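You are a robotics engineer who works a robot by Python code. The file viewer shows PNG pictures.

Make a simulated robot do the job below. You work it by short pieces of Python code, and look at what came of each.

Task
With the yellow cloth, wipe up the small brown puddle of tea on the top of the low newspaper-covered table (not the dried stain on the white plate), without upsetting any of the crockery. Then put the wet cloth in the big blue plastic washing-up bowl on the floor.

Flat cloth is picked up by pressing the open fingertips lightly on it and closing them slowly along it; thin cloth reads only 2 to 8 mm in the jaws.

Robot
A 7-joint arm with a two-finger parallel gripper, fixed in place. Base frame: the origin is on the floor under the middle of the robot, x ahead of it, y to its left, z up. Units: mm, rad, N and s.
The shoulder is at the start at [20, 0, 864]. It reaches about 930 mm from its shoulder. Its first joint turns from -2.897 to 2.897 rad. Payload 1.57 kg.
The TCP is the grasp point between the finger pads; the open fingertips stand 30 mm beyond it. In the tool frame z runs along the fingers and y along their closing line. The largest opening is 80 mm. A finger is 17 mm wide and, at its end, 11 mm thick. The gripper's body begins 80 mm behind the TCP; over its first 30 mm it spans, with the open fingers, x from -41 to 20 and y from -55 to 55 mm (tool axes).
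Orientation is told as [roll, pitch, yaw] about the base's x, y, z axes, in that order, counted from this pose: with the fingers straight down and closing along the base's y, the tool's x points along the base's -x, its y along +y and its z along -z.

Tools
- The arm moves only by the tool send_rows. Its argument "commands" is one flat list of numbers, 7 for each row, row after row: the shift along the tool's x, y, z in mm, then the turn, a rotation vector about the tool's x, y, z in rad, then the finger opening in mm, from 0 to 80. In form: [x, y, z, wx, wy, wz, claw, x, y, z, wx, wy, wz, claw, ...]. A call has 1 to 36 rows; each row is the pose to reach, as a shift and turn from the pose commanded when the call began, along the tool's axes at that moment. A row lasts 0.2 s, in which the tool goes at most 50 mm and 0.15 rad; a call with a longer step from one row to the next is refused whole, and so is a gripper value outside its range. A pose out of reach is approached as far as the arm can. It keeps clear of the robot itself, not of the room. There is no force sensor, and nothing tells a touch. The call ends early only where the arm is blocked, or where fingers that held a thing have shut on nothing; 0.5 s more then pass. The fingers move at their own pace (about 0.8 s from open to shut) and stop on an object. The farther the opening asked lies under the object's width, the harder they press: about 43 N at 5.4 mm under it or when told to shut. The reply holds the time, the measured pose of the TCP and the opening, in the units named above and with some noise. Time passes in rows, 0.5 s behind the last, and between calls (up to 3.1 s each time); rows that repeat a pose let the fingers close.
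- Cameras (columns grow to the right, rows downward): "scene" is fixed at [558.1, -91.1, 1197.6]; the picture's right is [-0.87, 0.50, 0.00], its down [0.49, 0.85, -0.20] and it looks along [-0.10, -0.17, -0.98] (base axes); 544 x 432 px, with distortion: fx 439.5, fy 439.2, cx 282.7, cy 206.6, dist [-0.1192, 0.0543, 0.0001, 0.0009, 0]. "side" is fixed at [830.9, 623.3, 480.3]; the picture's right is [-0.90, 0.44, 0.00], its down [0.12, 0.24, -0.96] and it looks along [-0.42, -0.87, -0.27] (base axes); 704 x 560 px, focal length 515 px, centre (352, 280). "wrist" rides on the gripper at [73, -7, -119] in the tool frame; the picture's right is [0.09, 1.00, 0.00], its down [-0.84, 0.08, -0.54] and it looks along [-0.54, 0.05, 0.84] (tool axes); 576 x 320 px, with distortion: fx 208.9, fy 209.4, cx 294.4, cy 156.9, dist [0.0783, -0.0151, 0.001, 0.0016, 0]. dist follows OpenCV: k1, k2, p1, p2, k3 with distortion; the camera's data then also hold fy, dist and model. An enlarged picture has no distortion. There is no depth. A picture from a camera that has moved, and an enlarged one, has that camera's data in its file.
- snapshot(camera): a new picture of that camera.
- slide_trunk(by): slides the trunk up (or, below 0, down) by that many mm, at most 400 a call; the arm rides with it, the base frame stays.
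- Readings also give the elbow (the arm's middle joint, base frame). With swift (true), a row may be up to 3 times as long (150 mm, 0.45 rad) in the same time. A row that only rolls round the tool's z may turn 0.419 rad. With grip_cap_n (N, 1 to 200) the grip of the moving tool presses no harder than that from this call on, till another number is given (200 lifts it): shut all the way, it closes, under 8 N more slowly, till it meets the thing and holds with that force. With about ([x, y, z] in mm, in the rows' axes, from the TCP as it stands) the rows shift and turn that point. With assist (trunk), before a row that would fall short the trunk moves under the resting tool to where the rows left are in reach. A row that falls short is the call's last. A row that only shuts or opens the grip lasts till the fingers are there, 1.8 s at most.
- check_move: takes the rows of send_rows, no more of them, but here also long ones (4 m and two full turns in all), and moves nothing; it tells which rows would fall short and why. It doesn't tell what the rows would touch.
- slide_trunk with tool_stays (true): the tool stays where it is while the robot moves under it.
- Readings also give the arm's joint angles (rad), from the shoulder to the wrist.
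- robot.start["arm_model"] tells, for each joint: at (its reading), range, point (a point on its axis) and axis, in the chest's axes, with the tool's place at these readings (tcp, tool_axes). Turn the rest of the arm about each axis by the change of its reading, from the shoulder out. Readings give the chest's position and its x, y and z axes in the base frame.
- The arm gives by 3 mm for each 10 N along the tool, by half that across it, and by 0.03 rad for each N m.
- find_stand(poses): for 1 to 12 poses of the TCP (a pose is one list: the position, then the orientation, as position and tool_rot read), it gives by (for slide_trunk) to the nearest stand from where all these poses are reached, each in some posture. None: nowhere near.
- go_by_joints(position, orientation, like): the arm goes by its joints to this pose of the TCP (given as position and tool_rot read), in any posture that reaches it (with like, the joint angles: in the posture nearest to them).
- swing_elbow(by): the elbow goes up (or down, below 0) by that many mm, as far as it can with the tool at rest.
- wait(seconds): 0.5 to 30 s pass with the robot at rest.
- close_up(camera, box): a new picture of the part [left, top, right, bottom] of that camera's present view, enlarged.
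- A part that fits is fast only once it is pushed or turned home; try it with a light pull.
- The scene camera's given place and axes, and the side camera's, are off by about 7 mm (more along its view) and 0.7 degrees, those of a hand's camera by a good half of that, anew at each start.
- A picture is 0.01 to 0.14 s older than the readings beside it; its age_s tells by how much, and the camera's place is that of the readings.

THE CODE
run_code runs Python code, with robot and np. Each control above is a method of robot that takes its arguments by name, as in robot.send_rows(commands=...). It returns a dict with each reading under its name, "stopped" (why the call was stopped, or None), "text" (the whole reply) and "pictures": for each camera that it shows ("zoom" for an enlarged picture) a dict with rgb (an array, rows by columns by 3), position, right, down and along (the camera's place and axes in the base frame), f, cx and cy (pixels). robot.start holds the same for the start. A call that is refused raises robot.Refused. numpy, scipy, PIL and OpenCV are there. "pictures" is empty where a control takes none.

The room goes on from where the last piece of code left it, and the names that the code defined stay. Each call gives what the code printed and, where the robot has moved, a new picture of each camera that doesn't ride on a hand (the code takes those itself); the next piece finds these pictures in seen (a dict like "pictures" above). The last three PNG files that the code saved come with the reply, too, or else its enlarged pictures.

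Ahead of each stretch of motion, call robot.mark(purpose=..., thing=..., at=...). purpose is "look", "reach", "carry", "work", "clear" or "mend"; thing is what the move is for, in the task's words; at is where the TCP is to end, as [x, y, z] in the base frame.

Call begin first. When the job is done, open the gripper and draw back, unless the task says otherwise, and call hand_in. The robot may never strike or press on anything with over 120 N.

Request:
begin()

```text
The code runs in /workdir/runs/start0.
t: 0.0
position: [530.9, -139.1, 593.0]
tool_rot: [-0.001, -0.001, 0.0]
grip_width: 80.0
joint angles: [0.312, 0.869, 0.066, 1.627, -0.084, 0.648, -0.202]
elbow: [302.9, -89.7, 1069.2]
trunk travel left (down, up): [-44.0, 436.0]
chest position: [-1.0, -0.8, 864.4]
chest axes: [[1.0, 0.0002, 0.0], [-0.0002, 1.0, 0.0], [0.0, 0.0, 1.0]]
at 0 s; pictures: scene, side
```

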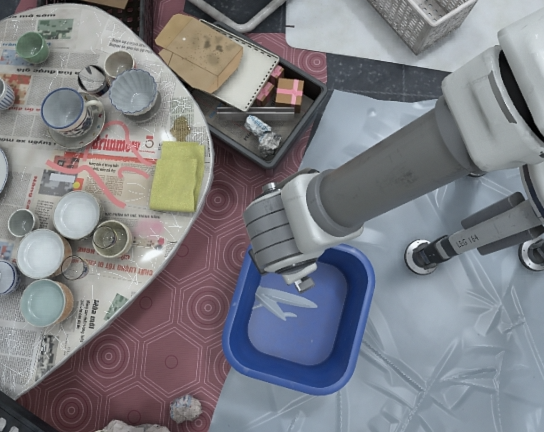

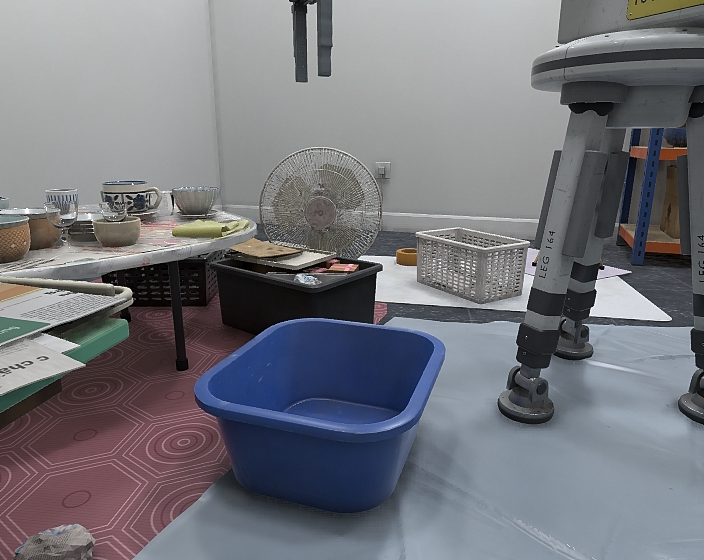

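```python
from PIL import Image
print(robot.start.keys())
print(robot.start['arm_model'])
for k,v in robot.start['pictures'].items():
    print(k,{a:b for a,b in v.items() if a!='rgb'})
z1=robot.close_up(camera='scene',box=[120,90,240,230])
print(z1['text'])
z2=robot.close_up(camera='side',box=[130,170,280,270])
z3=robot.close_up(camera='scene',box=[0,0,240,360])
for i,z in enumerate([z1,z2,z3]):
    p=z['pictures']['zoom']; Image.fromarray(p['rgb']).save(f'z{i}.png'); print(p['rgb'].shape,{a:b for a,b in p.items() if a!='rgb'})
```

```text
dict_keys(['stopped', 'text', 't', 'position', 'tool_rot', 'grip_width', 'joint angles', 'elbow', 'trunk travel left (down, up)', 'chest position', 'chest axes', 'pictures', 'arm_model'])
{'at': [0.31276, 0.87005, 0.06615, 1.62734, -0.08395, 0.64699, -0.20316], 'range': [[-2.86234, 2.86234], [-1.46608, 2.05949], [-2.56563, 2.56563], [0.03491, 2.56563], [-2.86234, 2.86234], [-2.00713, 2.00713], [-3.00197, 3.00197]], 'point': [[20.0, 0.0, -140.0], [20.0, 0.0, 0.0], [98.5, -25.4, 69.6], [303.4, -89.3, 206.1], [393.7, -110.8, 139.8], [530.2, -138.9, -44.7], [530.2, -138.9, -114.7]], 'axis': [[0.0, 0.0, -1.0], [0.3077, 0.9515, 0.0], [0.7272, -0.2352, 0.6448], [0.2664, 0.9625, 0.0505], [0.5904, -0.1215, -0.7979], [0.2016, 0.9795, 0.0], [0.0, 0.0, -1.0]], 'slides': [False, False, False, False, False, False, False], 'tcp': [530.2, -138.9, -269.7], 'tool_axes': [[-1.0, -0.0002, 0.0], [-0.0002, 1.0, 0.0], [0.0, 0.0, -1.0]]}
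scene {'position': array([ 558.1,  -91.1, 1197.6]), 'right': array([-0.8685,  0.4956,  0.    ]), 'down': array([ 0.4859,  0.8515, -0.197 ]), 'along': array([-0.0976, -0.1711, -0.9804]), 'f': 439.5, 'cx': 282.7, 'cy': 206.6, 'fy': 439.2, 'dist': array([-1.192e-01,  5.430e-02,  1.000e-04,  9.000e-04,  0.000e+00]), 'model': 'radial', 'age_s': 0.076}
wrist {'position': array([ 457. , -146.1,  714. ]), 'right': array([-9.180e-02,  9.958e-01, -5.000e-04]), 'down': array([0.8363, 0.0773, 0.5428]), 'along': array([ 0.5405,  0.0493, -0.8399]), 'f': 208.9, 'cx': 294.4, 'cy': 156.9, 'fy': 209.4, 'dist': array([ 0.0783, -0.0151,  0.001 ,  0.0016,  0.    ]), 'model': 'radial', 'age_s': 0.023}
side {'position': array([830.9, 623.3, 480.3]), 'right': array([-0.8994,  0.4371,  0.    ]), 'down': array([ 0.1188,  0.2444, -0.9624]), 'along': array([-0.4207, -0.8655, -0.2718]), 'f': 515.3, 'cx': 352.0, 'cy': 280.0, 'age_s': 0.112}
3.04 times; it has an f, cx and cy of its own
(435, 544, 3) {'position': array([ 558.1,  -91.1, 1197.6]), 'right': array([-0.8685,  0.4956,  0.    ]), 'down': array([ 0.4859,  0.8515, -0.197 ]), 'along': array([-0.0976, -0.1711, -0.9804]), 'f': 1334.2, 'cx': 590.1, 'cy': 362.9, 'age_s': 0.076}
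(560, 704, 3) {'position': array([830.9, 623.3, 480.3]), 'right': array([-0.8994,  0.4371,  0.    ]), 'down': array([ 0.1188,  0.2444, -0.9624]), 'along': array([-0.4207, -0.8655, -0.2718]), 'f': 2418.4, 'cx': 1041.9, 'cy': 561.6, 'age_s': 0.112}
(435, 544, 3) {'position': array([ 558.1,  -91.1, 1197.6]), 'right': array([-0.8685,  0.4956,  0.    ]), 'down': array([ 0.4859,  0.8515, -0.197 ]), 'along': array([-0.0976, -0.1711, -0.9804]), 'f': 501.0, 'cx': 346.4, 'cy': 250.4, 'age_s': 0.076}
at 0 s; pictures: z0.png, z1.png, z2.png
```

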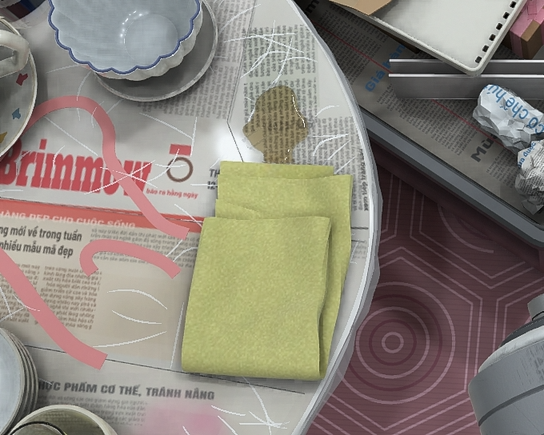

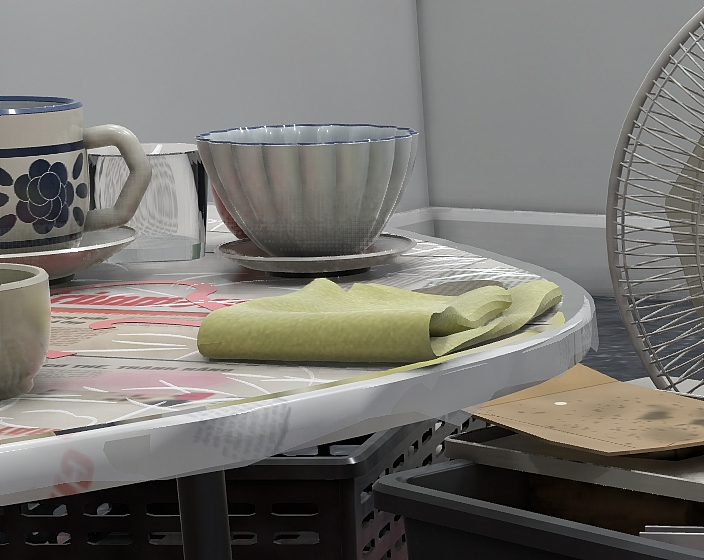

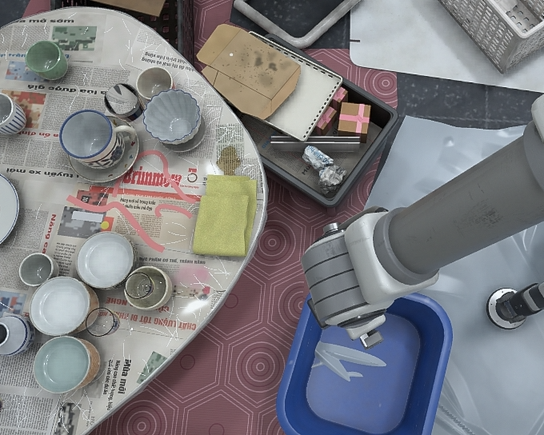

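```python
import cv2
from scipy.spatial.transform import Rotation as Rot
def ray(p,u,v):
    if 'dist' in p:
        K=np.array([[p['f'],0,p['cx']],[0,p.get('fy',p['f']),p['cy']],[0,0,1]])
        x,y=cv2.undistortPoints(np.array([[[u,v]]],float),K,np.array(p['dist']))[0,0]
    else:
        x,y=(u-p['cx'])/p['f'],(v-p['cy'])/p['f']
    d=x*np.array(p['right'])+y*np.array(p['down'])+np.array(p['along'])
    return np.array(p['position'],float),d/np.linalg.norm(d)
def onz(p,u,v,z):
    o,d=ray(p,u,v); return o+d*(z-o[2])/d[2]
def tri(*obs):
    A=np.zeros((3,3));b=np.zeros(3);rs=[]
    for p,u,v in obs:
        o,d=ray(p,u,v);M=np.eye(3)-np.outer(d,d);A+=M;b+=M@o;rs.append((o,M))
    X=np.linalg.solve(A,b)
    return X.round(1),[round(float(np.linalg.norm(M@(X-o))),1) for o,M in rs]
def proj(p,X):
    X=np.atleast_2d(np.array(X,float))-p['position']
    c=np.stack([X@p['right'],X@p['down'],X@p['along']],1)
    K=np.array([[p['f'],0,p['cx']],[0,p.get('fy',p['f']),p['cy']],[0,0,1]])
    return cv2.projectPoints(c,np.zeros(3),np.zeros(3),K,np.array(p.get('dist',np.zeros(5)),float))[0][:,0]
def zoom(cam,box,name,s=2):
    p=robot.close_up(camera=cam,box=box)['pictures']['zoom']
    im=Image.fromarray(p['rgb']); im.resize((im.width*s,im.height*s),Image.LANCZOS).save(name); return p
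A=zoom('scene',[135,105,225,177],'a.png')
B=zoom('side',[160,190,270,270],'b.png')
W=robot.snapshot(camera='wrist')['pictures']['wrist']
Image.fromarray(W['rgb']).resize((1152,640),Image.LANCZOS).save('w.png')
P1=z1['pictures']['zoom'];P2=z2['pictures']['zoom']
print(tri((P1,183,371),(P2,198,348)))
print(tri((P1,320,379),(P2,434,350)))
print(tri((P1,330,217),(P2,509,290)))
print(tri((P1,352,175),(P2,560,287)))
```

```text
(array([ 715.7, -381.7,  299.3]), [1.7, 1.7])
(array([ 634.9, -329.4,  301. ]), [0.1, 0.1])
(array([ 577.8, -427.3,  306. ]), [2.5, 2.5])
(array([ 549.9, -448.4,  302.3]), [2.2, 2.2])
at 0 s; pictures: a.png, b.png, w.png
```

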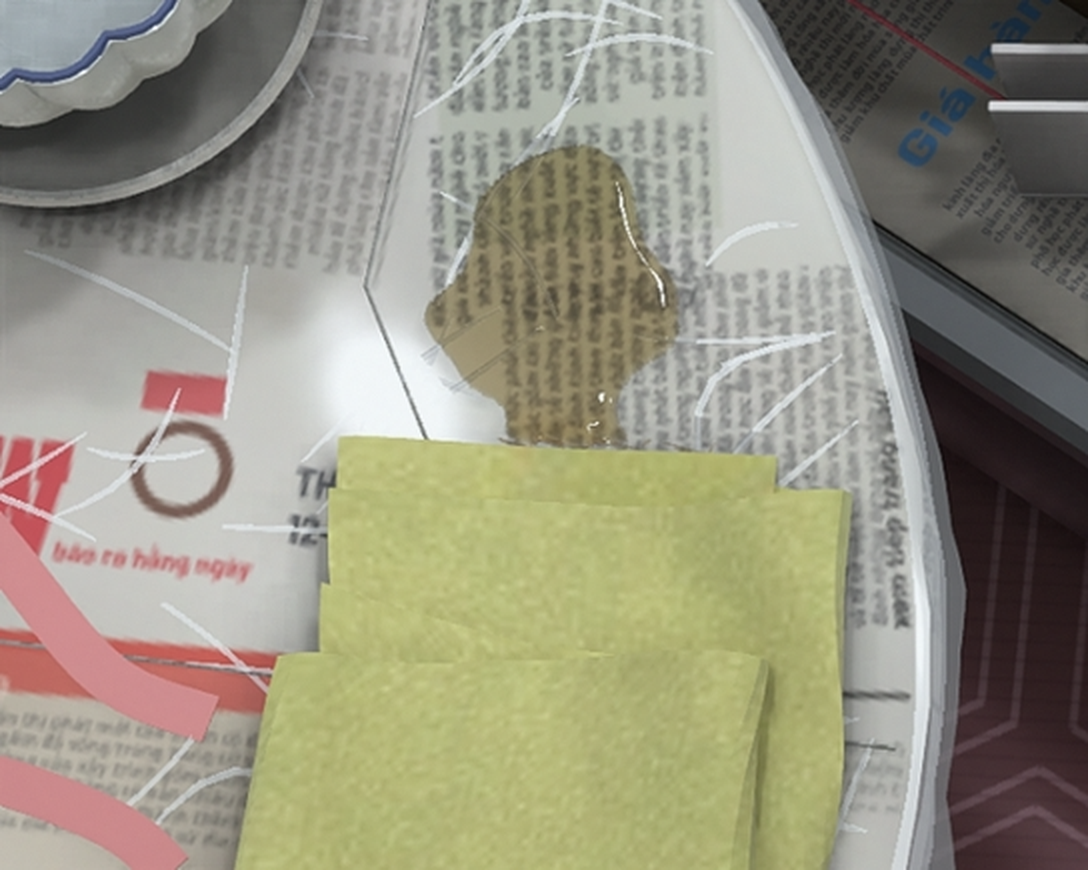

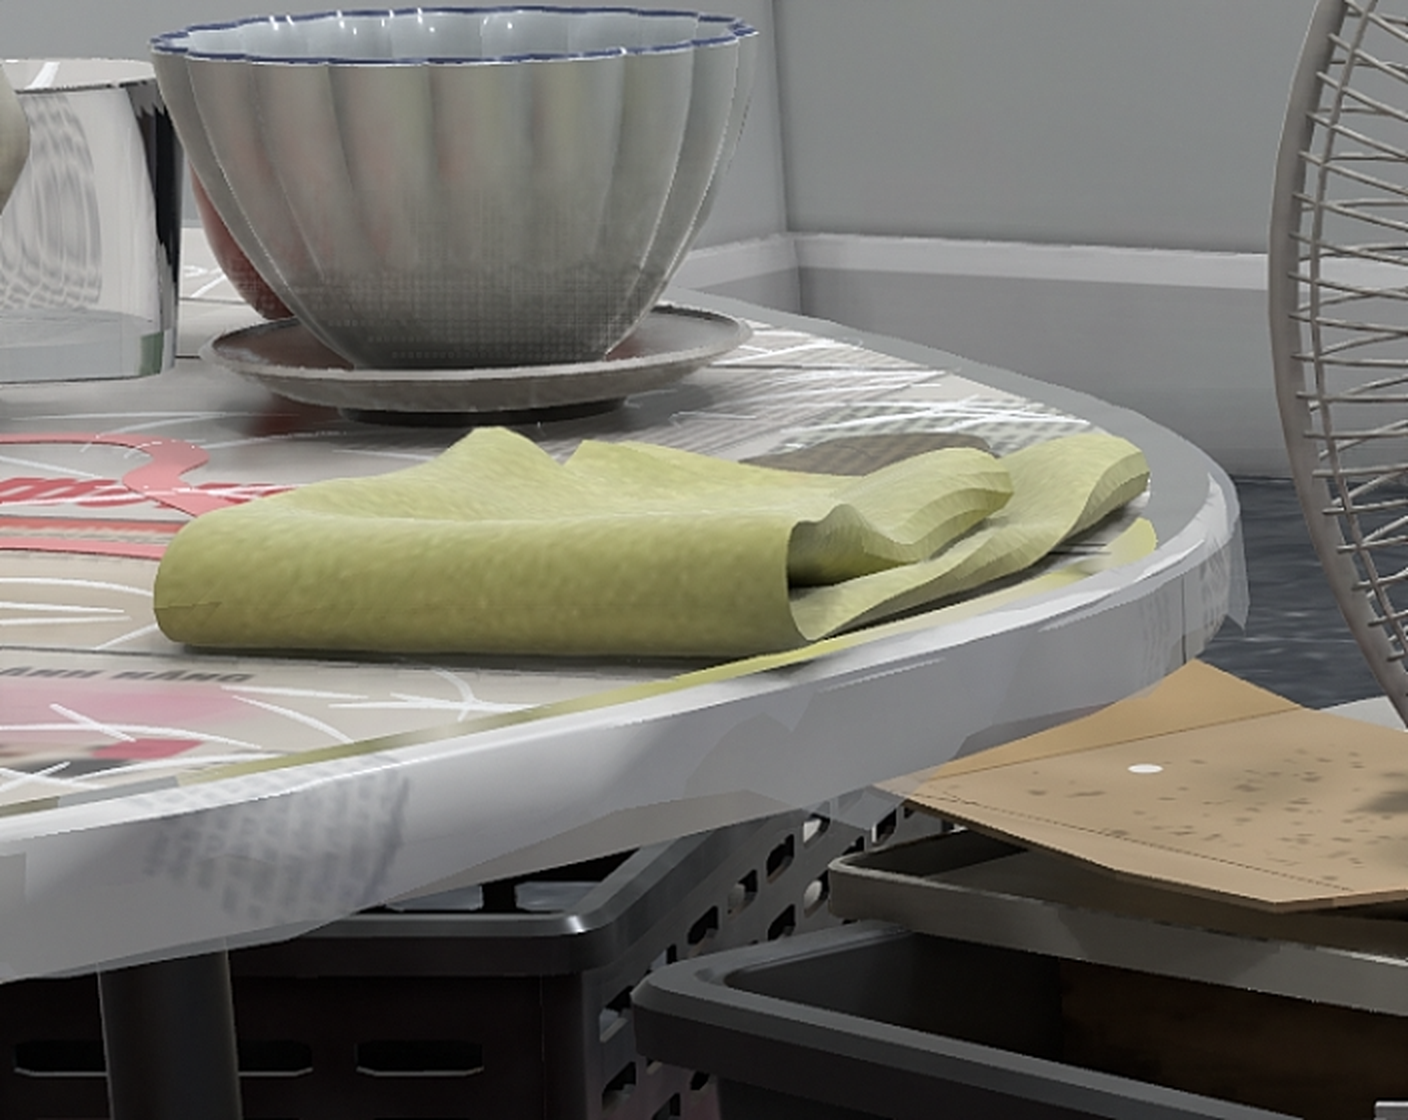

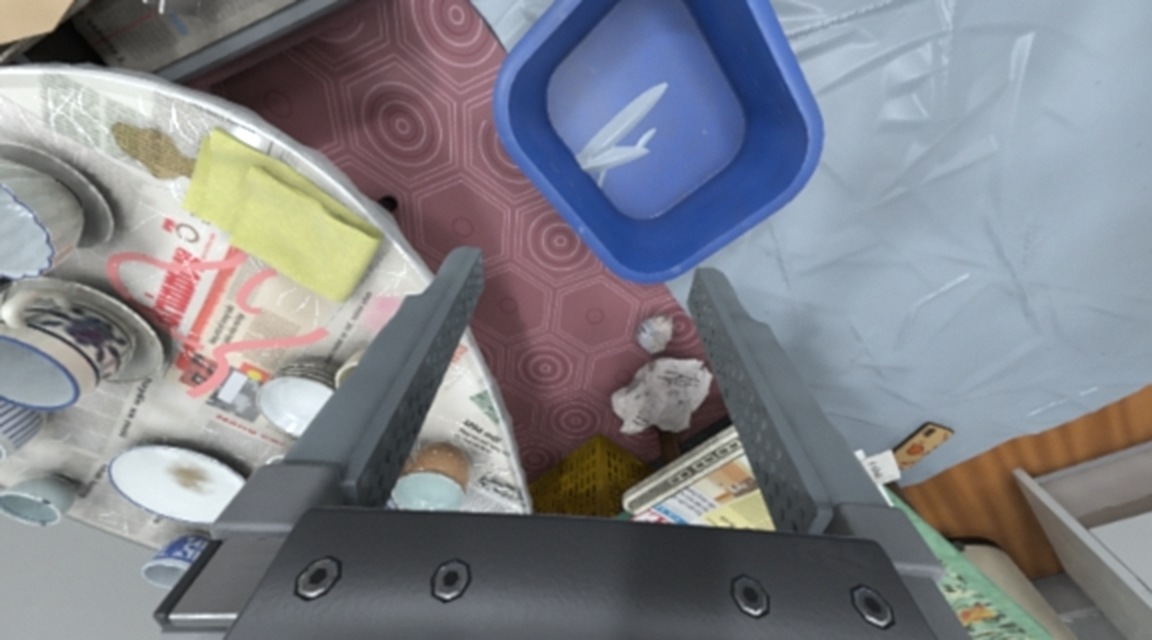

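```python
from PIL import ImageDraw
def ortho(p,z,x0=450,x1=850,y0=-680,y1=-280,s=2.5,grid=True):
    xs=np.arange(x0,x1,1/s);ys=np.arange(y1,y0,-1/s)
    X,Y=np.meshgrid(xs,ys);P=np.stack([X.ravel(),Y.ravel(),np.full(X.size,z)],1)
    Q=P-p['position'];zz=Q@p['along'];x=Q@p['right']/zz;y=Q@p['down']/zz
    if 'dist' in p:
        k1,k2,p1,p2,k3=p['dist'];r2=x*x+y*y;f=1+k1*r2+k2*r2*r2
        x,y=x*f+2*p1*x*y+p2*(r2+2*x*x),y*f+p1*(r2+2*y*y)+2*p2*x*y
    u=(p['f']*x+p['cx']).reshape(X.shape).astype('f');v=(p.get('fy',p['f'])*y+p['cy']).reshape(X.shape).astype('f')
    im=Image.fromarray(cv2.remap(p['rgb'],u,v,cv2.INTER_CUBIC))
    if grid:
        d=ImageDraw.Draw(im,'RGBA')
        for x in range(int(np.ceil(x0/50)*50),x1,50): d.line([((x-x0)*s,0),((x-x0)*s,im.height)],fill=(0,0,255,70)); d.text(((x-x0)*s+2,2),str(x),fill=(0,255,255))
        for y in range(int(np.ceil(y0/50)*50),y1,50): d.line([(0,(y1-y)*s),(im.width,(y1-y)*s)],fill=(0,0,255,70)); d.text((2,(y1-y)*s+2),str(y),fill=(0,255,255))
    return im
C=robot.close_up(camera='scene',box=[70,50,250,250])['pictures']['zoom']
ortho(C,290).save('o.png')
F=zoom('side',[260,0,370,90],'f.png',1)
print(proj(F,[[530.9,-139.1+40,563],[530.9,-139.1-40,563],[530.9,-139.1+51,563],[530.9,-139.1-51,563]]))
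ortho(W,290).save('ow.png')
print(tri((A,850/2,491/2),(B,1148/2,455/2),(W,213/2,128/2)))
print(tri((A,850/2,491/2),(B,1148/2,455/2)))
print(tri((A,850/2,491/2),(W,213/2,128/2)))
print(tri((A,181/2,469/2),(W,187/2,233/2)))
print(proj(W,[[530.9-8.5,-139.1+40,563],[530.9-8.5,-139.1-40,563]])*2)
```

```text
[[380.13915277 458.85220481]
 [257.20936027 491.63981782]
 [398.89241106 453.85036951]
 [241.95468448 495.70851749]]
(array([ 551.6, -452.7,  305.8]), [7.6, 4.7, 11.0])
(array([ 549.2, -448.3,  301.6]), [2.2, 2.2])
(array([ 547.4, -427.5,  353. ]), [0.4, 0.4])
(array([ 646.8, -496.4,  336.9]), [1.3, 1.3])
[[693.38628339 253.24448409]
 [487.31222413 235.5851704 ]]
at 0 s; pictures: o.png, f.png, ow.png
```

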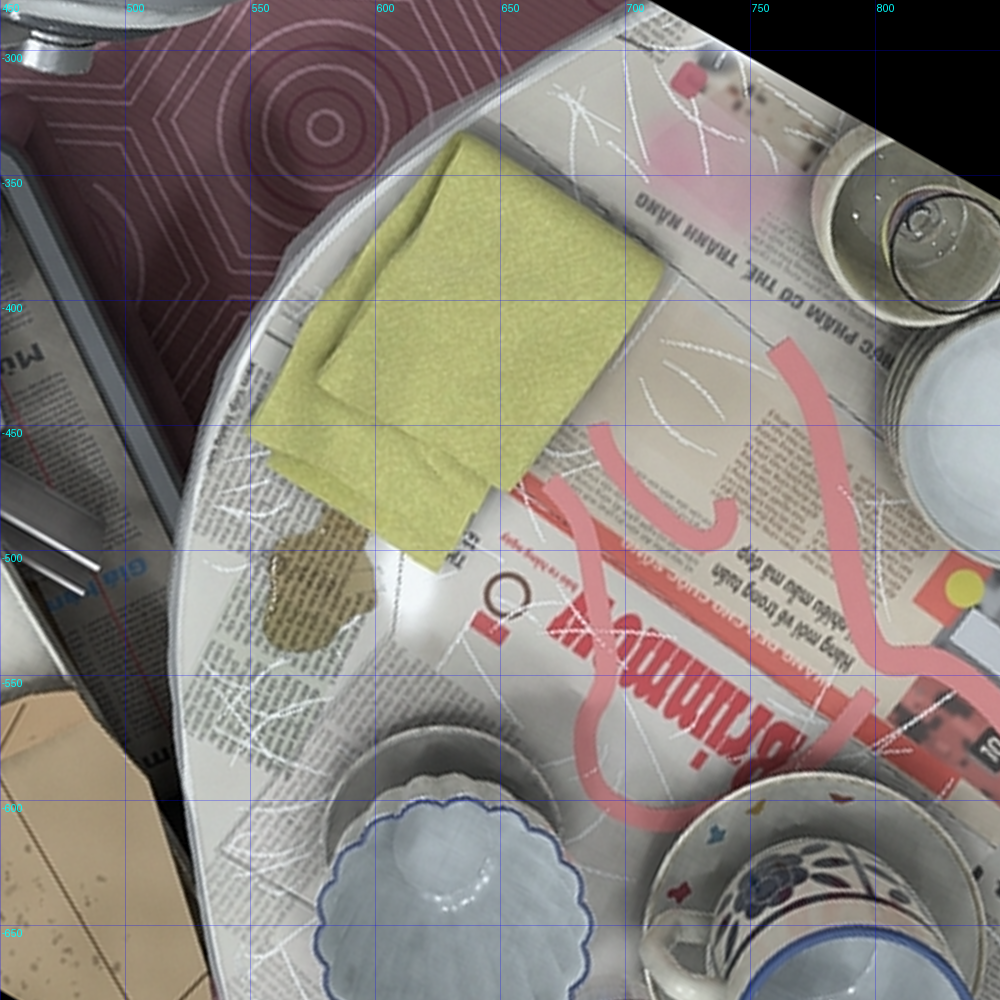

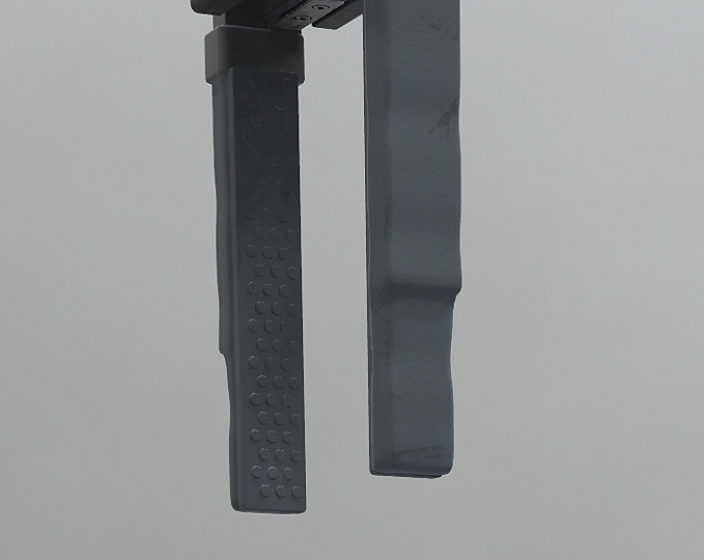

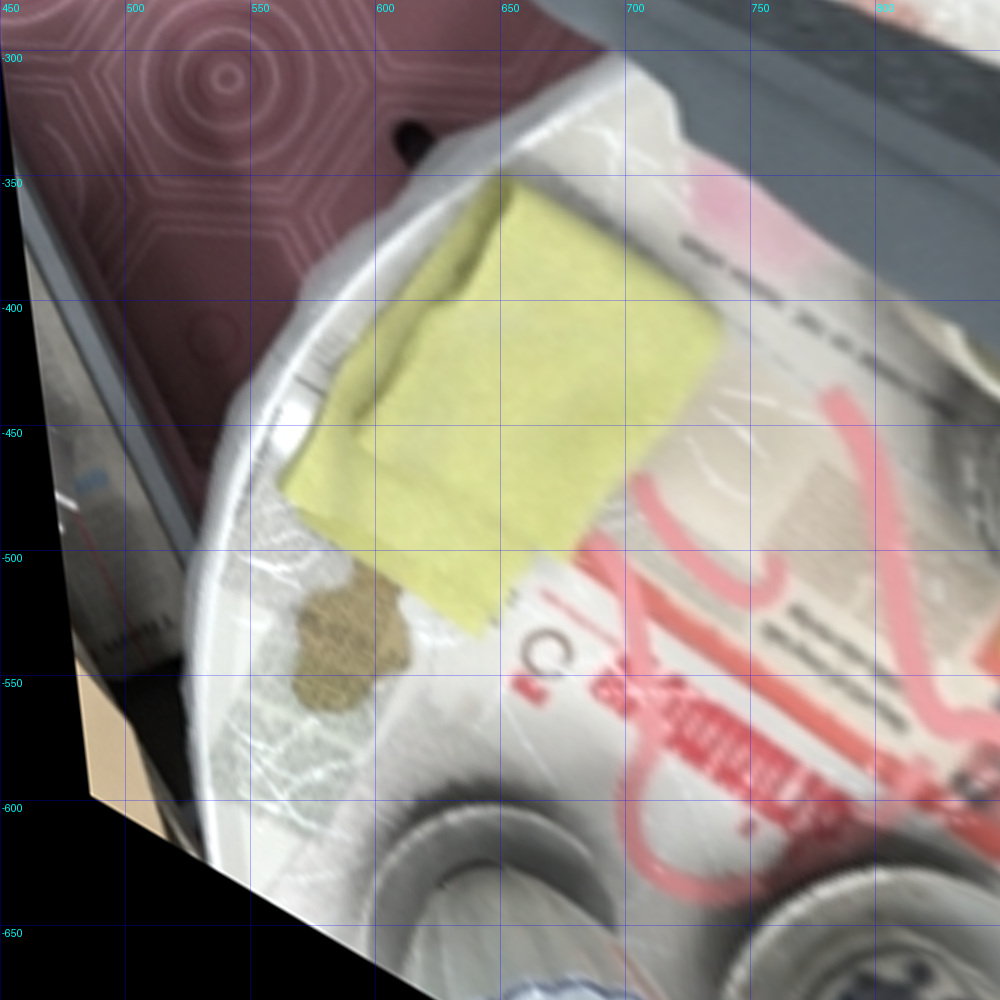

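```python
R0=np.diag([-1.,1,-1])
def RR(rpy): return Rot.from_euler('xyz',rpy).as_matrix()@R0
def RPY(R): return Rot.from_matrix(R@R0.T).as_euler('xyz')
def tcp_for(tip,lean,yaw):
    # tip = the low corner line of the fingertips
    R=RR([0,-lean,yaw]); return np.array(tip,float)-R@np.array([8.5,0,30]),R
yaw=np.radians(-35)
for L in [20,25,28,30,32,35,38,42]:
    l=np.radians(L)
    out=[]
    for tip in [(628,-430,298),(552,-545,298)]:
        p,R=tcp_for(tip,l,yaw)
        out.append(robot.find_stand(poses=[list(p)+list(RPY(R))])['text'])
    print(L,out)
s=robot.snapshot(camera='wrist');print(s.keys(),s['text'])
for i in range(4):
    s=robot.snapshot(camera='wrist')['pictures']['wrist'];print(s['position'],s['along'])
S0=robot.start['pictures']['scene'];D0=robot.start['pictures']['side']
for z in [150,170,190]:
    print(z,[onz(S0,*uv,z).round()[:2] for uv in [(229,364),(342,389),(370,260)]],[onz(D0,*uv,z).round()[:2] for uv in [(195,390),(365,435),(445,345),(300,318)]])
```

```text
20 ['by: None', 'by: None']
25 ['by: None', 'by: None']
28 ['by: None', 'by: None']
30 ['by: None', 'by: None']
32 ['by: None', 'by: None']
35 ['by: None', 'by: None']
38 ['by: None', 'by: None']
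42 ['by: None', 'by: None']
dict_keys(['stopped', 'text', 'taken', 'pictures']) taken
[ 457.  -146.1  714. ] [ 0.5405  0.0493 -0.8399]
[ 457.  -146.1  714. ] [ 0.5405  0.0493 -0.8399]
[ 457.  -146.1  714. ] [ 0.5405  0.0493 -0.8399]
[ 457.  -146.1  714. ] [ 0.5405  0.0493 -0.8399]
150 [array([745., -14.]), array([547., 163.]), array([337., -58.])] [array([747., -32.]), array([591., 164.]), array([354., -12.]), array([ 521., -236.])]
170 [array([741., -15.]), array([547., 158.]), array([342., -58.])] [array([752.,   8.]), array([606., 192.]), array([383.,  27.]), array([ 540., -184.])]
190 [array([738., -17.]), array([548., 154.]), array([346., -59.])] [array([757.,  48.]), array([620., 219.]), array([412.,  65.]), array([ 559., -132.])]
at 0 s; pictures: scene, side
```

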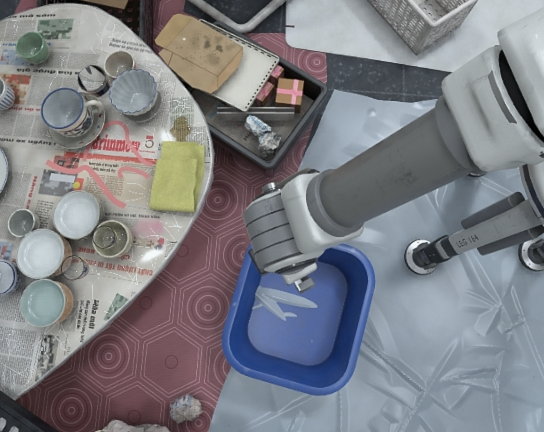

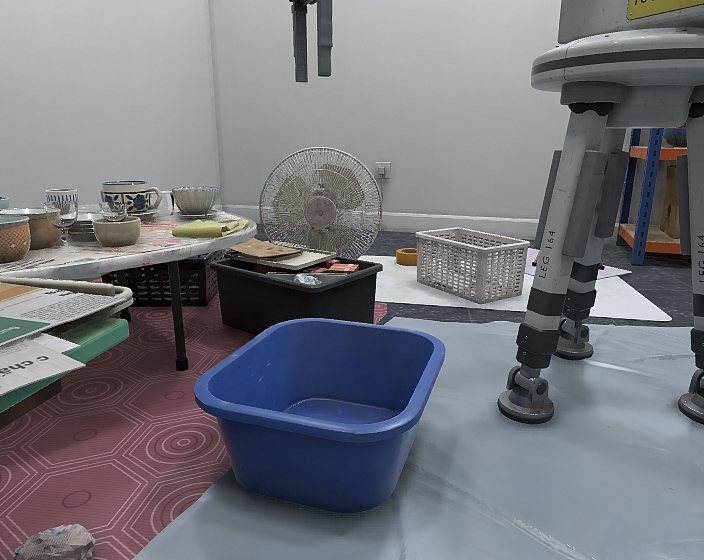

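```python
cmdP=np.array([530.0,-139.4,594.0]);cmdR=RR([0,0,0])
def row(P,R,g,P0=None,Rr=None):
    P0=cmdP if P0 is None else P0;Rr=cmdR if Rr is None else Rr
    return list(map(float,list(Rr.T@(np.array(P)-P0))+list(Rot.from_matrix(Rr.T@R).as_rotvec())+[g]))
for L in [25,30,35,40,45,50]:
    for tip in [(628,-430,298),(552,-545,298)]:
        p,R=tcp_for(tip,np.radians(L),yaw)
        w=p-225*R[:,2]
        print(L,tip,p.round(),np.linalg.norm(w-[19,-1,820.4]).round(1),np.linalg.norm(w-[19,-1,864.4]).round(1),robot.check_move(commands=row(p,R,80))['text'])
print(robot.find_stand(poses=[[530,-139,593,0,0,0]])['text'])
for z in [340,360,380,400,440]:
    print(z,robot.find_stand(poses=[[620,-424,z,0,-0.6,yaw]])['text'])
```

```text
25 (628, -430, 298) [ 624. -427.  329.] 706.1 725.2 would fall short: row 1 (row 1: the arm is stretched; short by 31.0 mm and 0.052 rad; no clear posture reaches the last pose from here; with assist the robot looks for a place from which the rows are in reach)
25 (552, -545, 298) [ 548. -542.  329.] 723.2 741.8 would fall short: row 1 (row 1: the arm is stretched; short by 58.0 mm and 0.087 rad; no clear posture reaches the last pose from here; with assist the robot looks for a place from which the rows are in reach)
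30 (628, -430, 298) [ 622. -426.  328.] 691.9 711.9 would fall short: row 1 (row 1: the arm is stretched; short by 12.0 mm and 0.017 rad; no clear posture reaches the last pose from here; with assist the robot looks for a place from which the rows are in reach)
30 (552, -545, 298) [ 546. -541.  328.] 709.2 728.7 would fall short: row 1 (row 1: the arm is stretched; short by 36.0 mm and 0.052 rad; no clear posture reaches the last pose from here; with assist the robot looks for a place from which the rows are in reach)
35 (628, -430, 298) [ 620. -424.  327.] 679.7 700.8 every row is in reach
35 (552, -545, 298) [ 544. -539.  327.] 697.2 717.8 would fall short: row 1 (row 1: the arm is stretched; short by 19.0 mm and 0.035 rad; no clear posture reaches the last pose from here; with assist the robot looks for a place from which the rows are in reach)
40 (628, -430, 298) [ 618. -423.  326.] 669.8 692.0 every row is in reach
40 (552, -545, 298) [ 542. -538.  326.] 687.4 709.1 would fall short: row 1 (row 1: joint 2 at its end (1 is at the shoulder); short by 6.0 mm and 0.017 rad; no clear posture reaches the last pose from here; with assist the robot looks for a place from which the rows are in reach)
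45 (628, -430, 298) [ 616. -421.  325.] 662.2 685.6 every row is in reach
45 (552, -545, 298) [ 540. -536.  325.] 680.0 702.8 every row is in reach
50 (628, -430, 298) [ 614. -420.  324.] 657.2 681.8 every row is in reach
50 (552, -545, 298) [ 538. -535.  324.] 675.0 699.0 every row is in reach
by: 0.0
340 by: None
360 by: None
380 by: None
400 by: None
440 by: 0.0
at 0 s; pictures: scene, side
```

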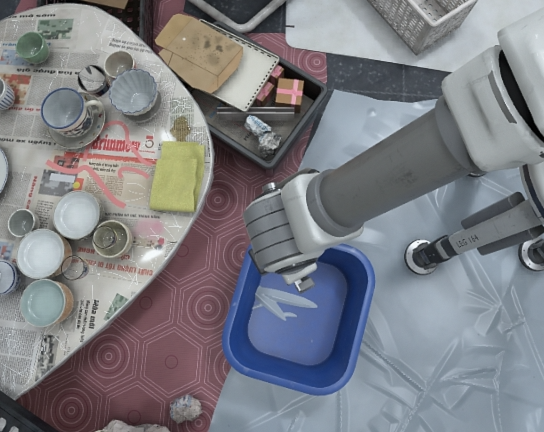

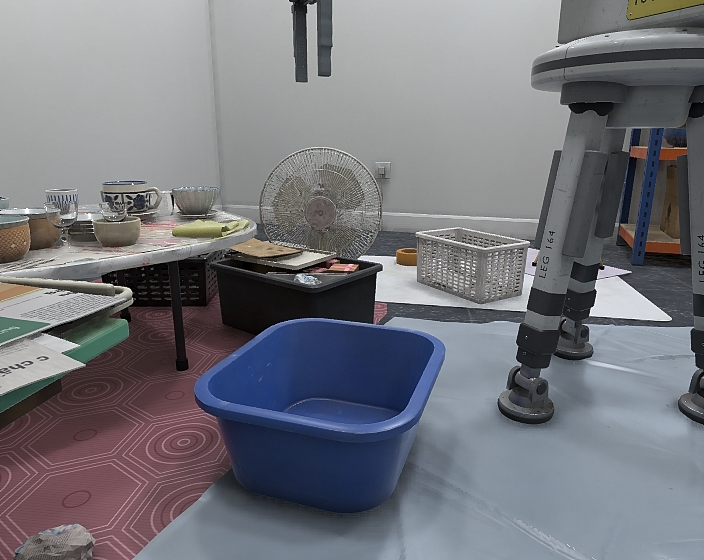

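```python
from scipy.interpolate import CubicSpline, PchipInterpolator
views=[dict(W=W,pos=np.array(robot.start['position']),rot=np.array(robot.start['tool_rot']),q=robot.start['joint angles'],chest=robot.start['chest position'],F=F)]
def rec(r):
    w=robot.snapshot(camera='wrist')['pictures']['wrist']
    views.append(dict(W=w,pos=np.array(r['position']),rot=np.array(r['tool_rot']),q=r['joint angles'],chest=r['chest position']));return w
def send(poses,**kw):
    global cmdP,cmdR
    c=sum([row(*p) for p in poses],[])
    r=robot.send_rows(commands=c,**kw)
    print(r['text'])
    cmdP,cmdR=np.array(poses[-1][0],float),poses[-1][1]
    print('cmd',cmdP.round(1),RPY(cmdR).round(3))
    return r
def ease(n): 
    t=np.arange(1,n+1)/n; return t*t*(3-2*t)
def line(P,R,g,n,P0=None,Rs=None,ctrl=None):
    P0=cmdP if P0 is None else np.array(P0,float);Rs=cmdR if Rs is None else Rs;P=np.array(P,float)
    rv=Rot.from_matrix(Rs.T@R).as_rotvec();c=(P0+P)/2 if ctrl is None else np.array(ctrl,float)
    return [((1-s)**2*P0+2*s*(1-s)*c+s*s*P,Rs@Rot.from_rotvec(rv*s).as_matrix(),g) for s in ease(n)]
lean=np.radians(35)
pre,Rg=tcp_for((604,-405,395),lean,yaw)
robot.mark(purpose='reach',thing='yellow cloth',at=[float(v) for v in pre])
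r=robot.slide_trunk(by=-44);print(r['text']);rec(r)
views[-1]['F']=zoom('side',[260,25,370,115],'f.png',1)
cmdP=cmdP+[0,0,r['chest position'][2]-864.4]
ps=line(pre,Rg,80,14,ctrl=[560,-310,520])
print(robot.check_move(commands=sum([row(*p) for p in ps],[]))['text'])
r=send(ps);w=rec(r)
Image.fromarray(w['rgb']).resize((1152,640),Image.LANCZOS).save('w.png')
```

```text
t: 1.2
position: [529.6, -138.5, 551.2]
tool_rot: [-0.001, -0.001, 0.0]
grip_width: 80.0
joint angles: [0.312, 0.869, 0.065, 1.628, -0.082, 0.646, -0.204]
elbow: [303.8, -87.1, 1029.1]
trunk travel left (down, up): [0.0, 480.0]
chest position: [0.3, 1.0, 819.9]
chest axes: [[1.0, 0.0, 0.0], [0.0, 1.0, 0.0], [0.0, 0.0, 1.0]]
every row is in reach
t: 4.4
position: [595.3, -398.7, 425.1]
tool_rot: [0.002, -0.61, -0.61]
grip_width: 80.0
joint angles: [0.607, 1.319, 0.003, 1.244, 0.089, -0.033, -0.087]
elbow: [314.9, -204.3, 875.9]
joints allow a turn about the tool's z of: [5.411, -5.411]
trunk travel left (down, up): [0.0, 480.0]
chest position: [0.3, 1.0, 819.8]
chest axes: [[1.0, 0.0, 0.0], [0.0, 1.0, 0.0], [0.0, 0.0, 1.0]]
cmd [ 595.6 -399.1  424.4] [-0.    -0.611 -0.611]
at 4 s; pictures: scene, side, f.png, w.png
```

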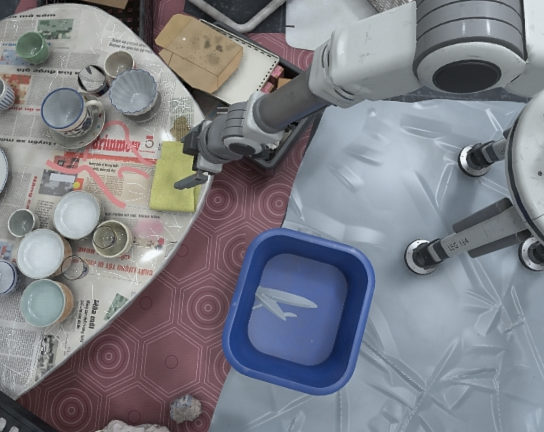

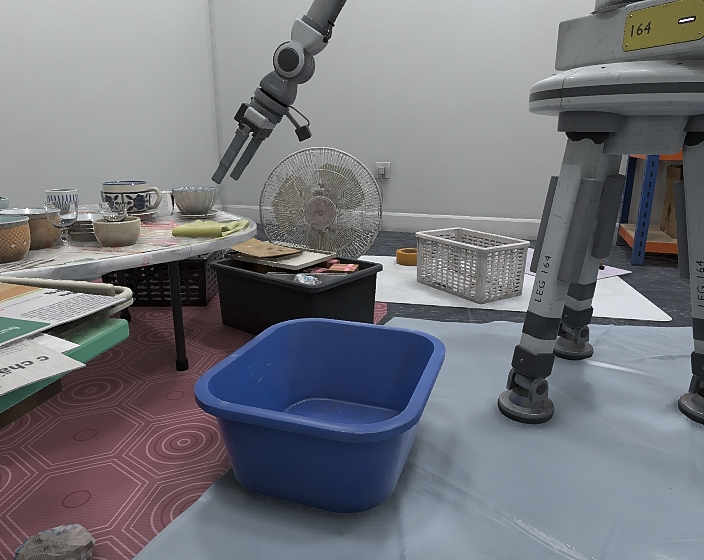

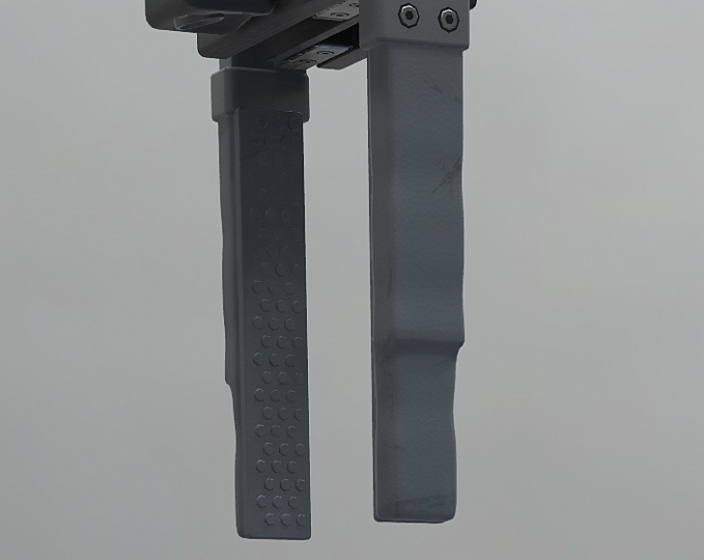

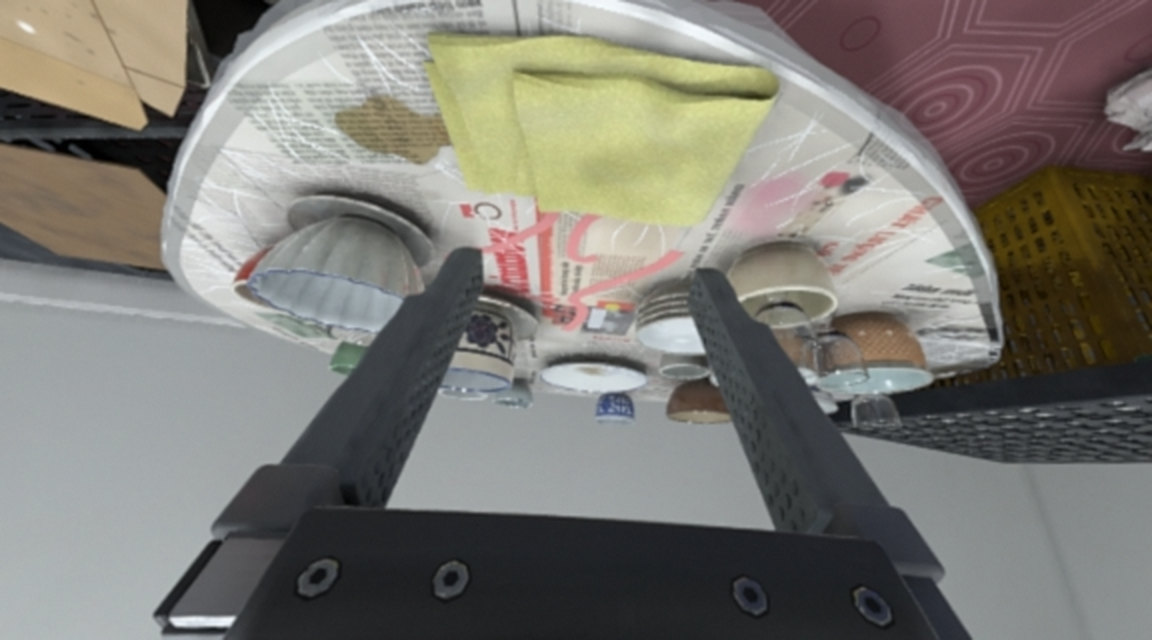

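```python
def tips(P,R,g=80):
    return np.array([P+R@np.array([x,y,30]) for y in (g/2+11,g/2,-g/2,-g/2-11) for x in (-8.5,8.5)])
def overlay(p,pts,name,s=2):
    im=Image.fromarray(p['rgb']);im=im.resize((im.width*s,im.height*s),Image.LANCZOS);d=ImageDraw.Draw(im)
    uv=(proj(p,pts)+0.5)*s-0.5
    for i,(u,v) in enumerate(uv): d.ellipse([u-2,v-2,u+2,v+2],fill=(255,0,0));d.text((u+3,v),str(i),fill=(255,0,0))
    im.save(name);print(uv.round(1).tolist())
A1=robot.close_up(camera='scene',box=[135,125,225,197])['pictures']['zoom']
B1=robot.close_up(camera='side',box=[155,160,270,252])['pictures']['zoom']
views[-1].update(F=B1,A=A1)
T=tips(np.array([595.4,-398.9,424.9]),cmdR)
overlay(A1,T,'a.png');overlay(B1,T,'b.png')
WZ=robot.close_up(camera='wrist',box=[130,0,450,180])['pictures']['zoom'];views[-1]['WZ']=WZ
ortho(WZ,298).save('ow.png')
print({a:b for a,b in WZ.items() if a!='rgb'})
```

```text
[[416.0, 726.0], [518.0, 748.8], [426.0, 658.9], [527.6, 682.4], [496.9, 181.5], [595.8, 209.8], [506.4, 117.3], [605.0, 146.2]]
[[657.5, 200.2], [748.4, 266.1], [687.6, 194.7], [777.4, 259.9], [888.0, 158.0], [971.2, 218.5], [913.3, 153.4], [995.6, 213.3]]
{'position': array([ 488. , -330.5,  482. ]), 'right': array([ 0.5064,  0.8608, -0.0512]), 'down': array([ 0.3516, -0.152 ,  0.9237]), 'along': array([ 0.7873, -0.4857, -0.3796]), 'f': 383.7, 'cx': 296.1, 'cy': 277.7, 'age_s': 0.047}
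at 4 s; pictures: a.png, b.png, ow.png
```

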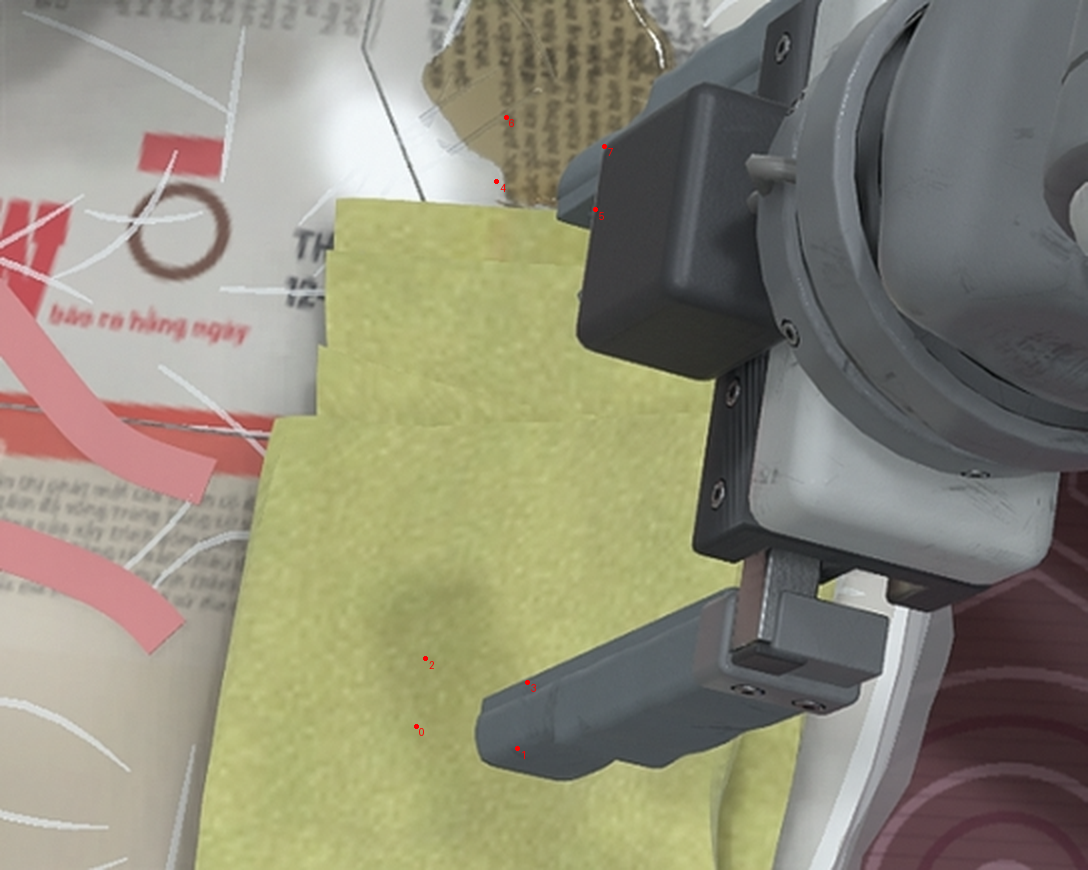

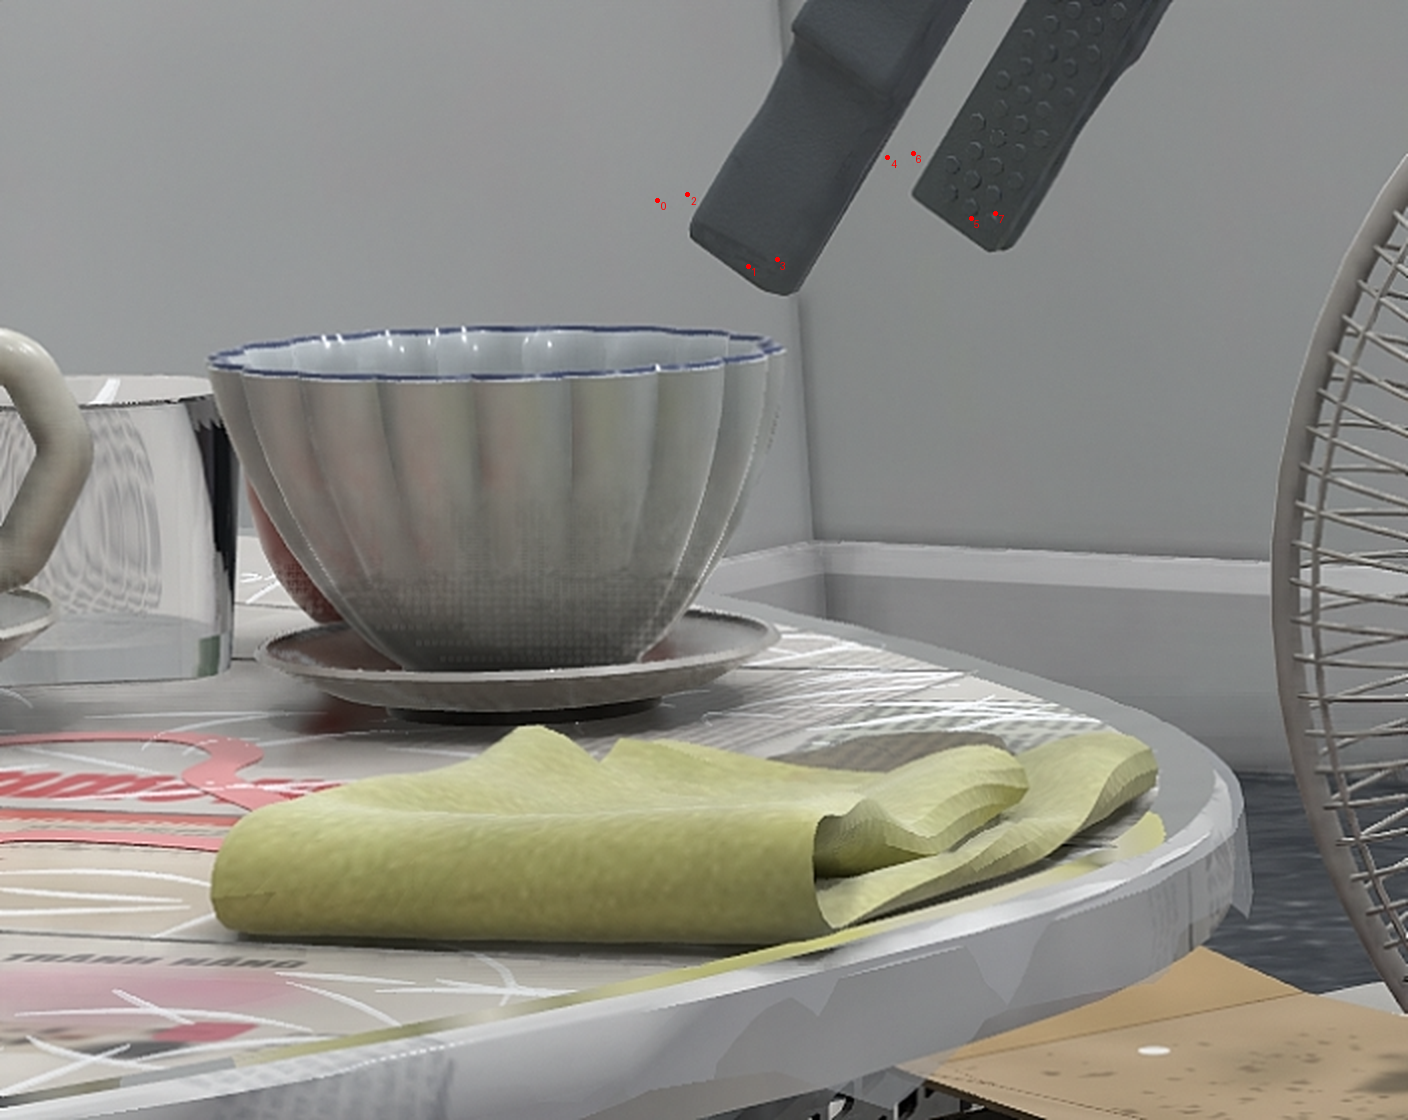

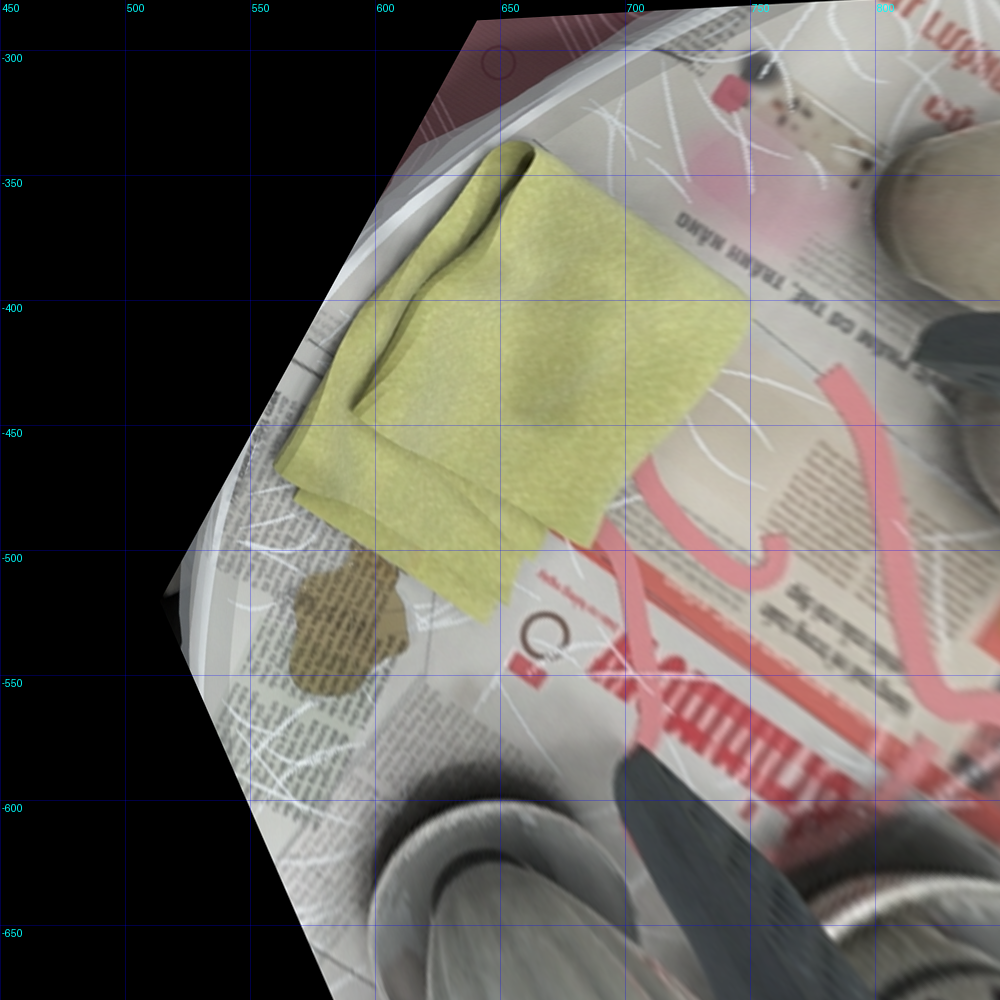

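```python
B2=zoom('side',[100,190,215,282],'b.png')
ortho(B2,291).save('os.png')
WF=robot.close_up(camera='wrist',box=[205,85,385,185])['pictures']['zoom']
overlay(WF,T,'wf.png')
```

```text
[[952.7, 383.2], [987.2, 261.0], [867.8, 376.3], [897.6, 253.2], [232.2, 324.3], [226.1, 194.8], [142.3, 316.9], [130.9, 186.6]]
at 4 s; pictures: b.png, os.png, wf.png
```

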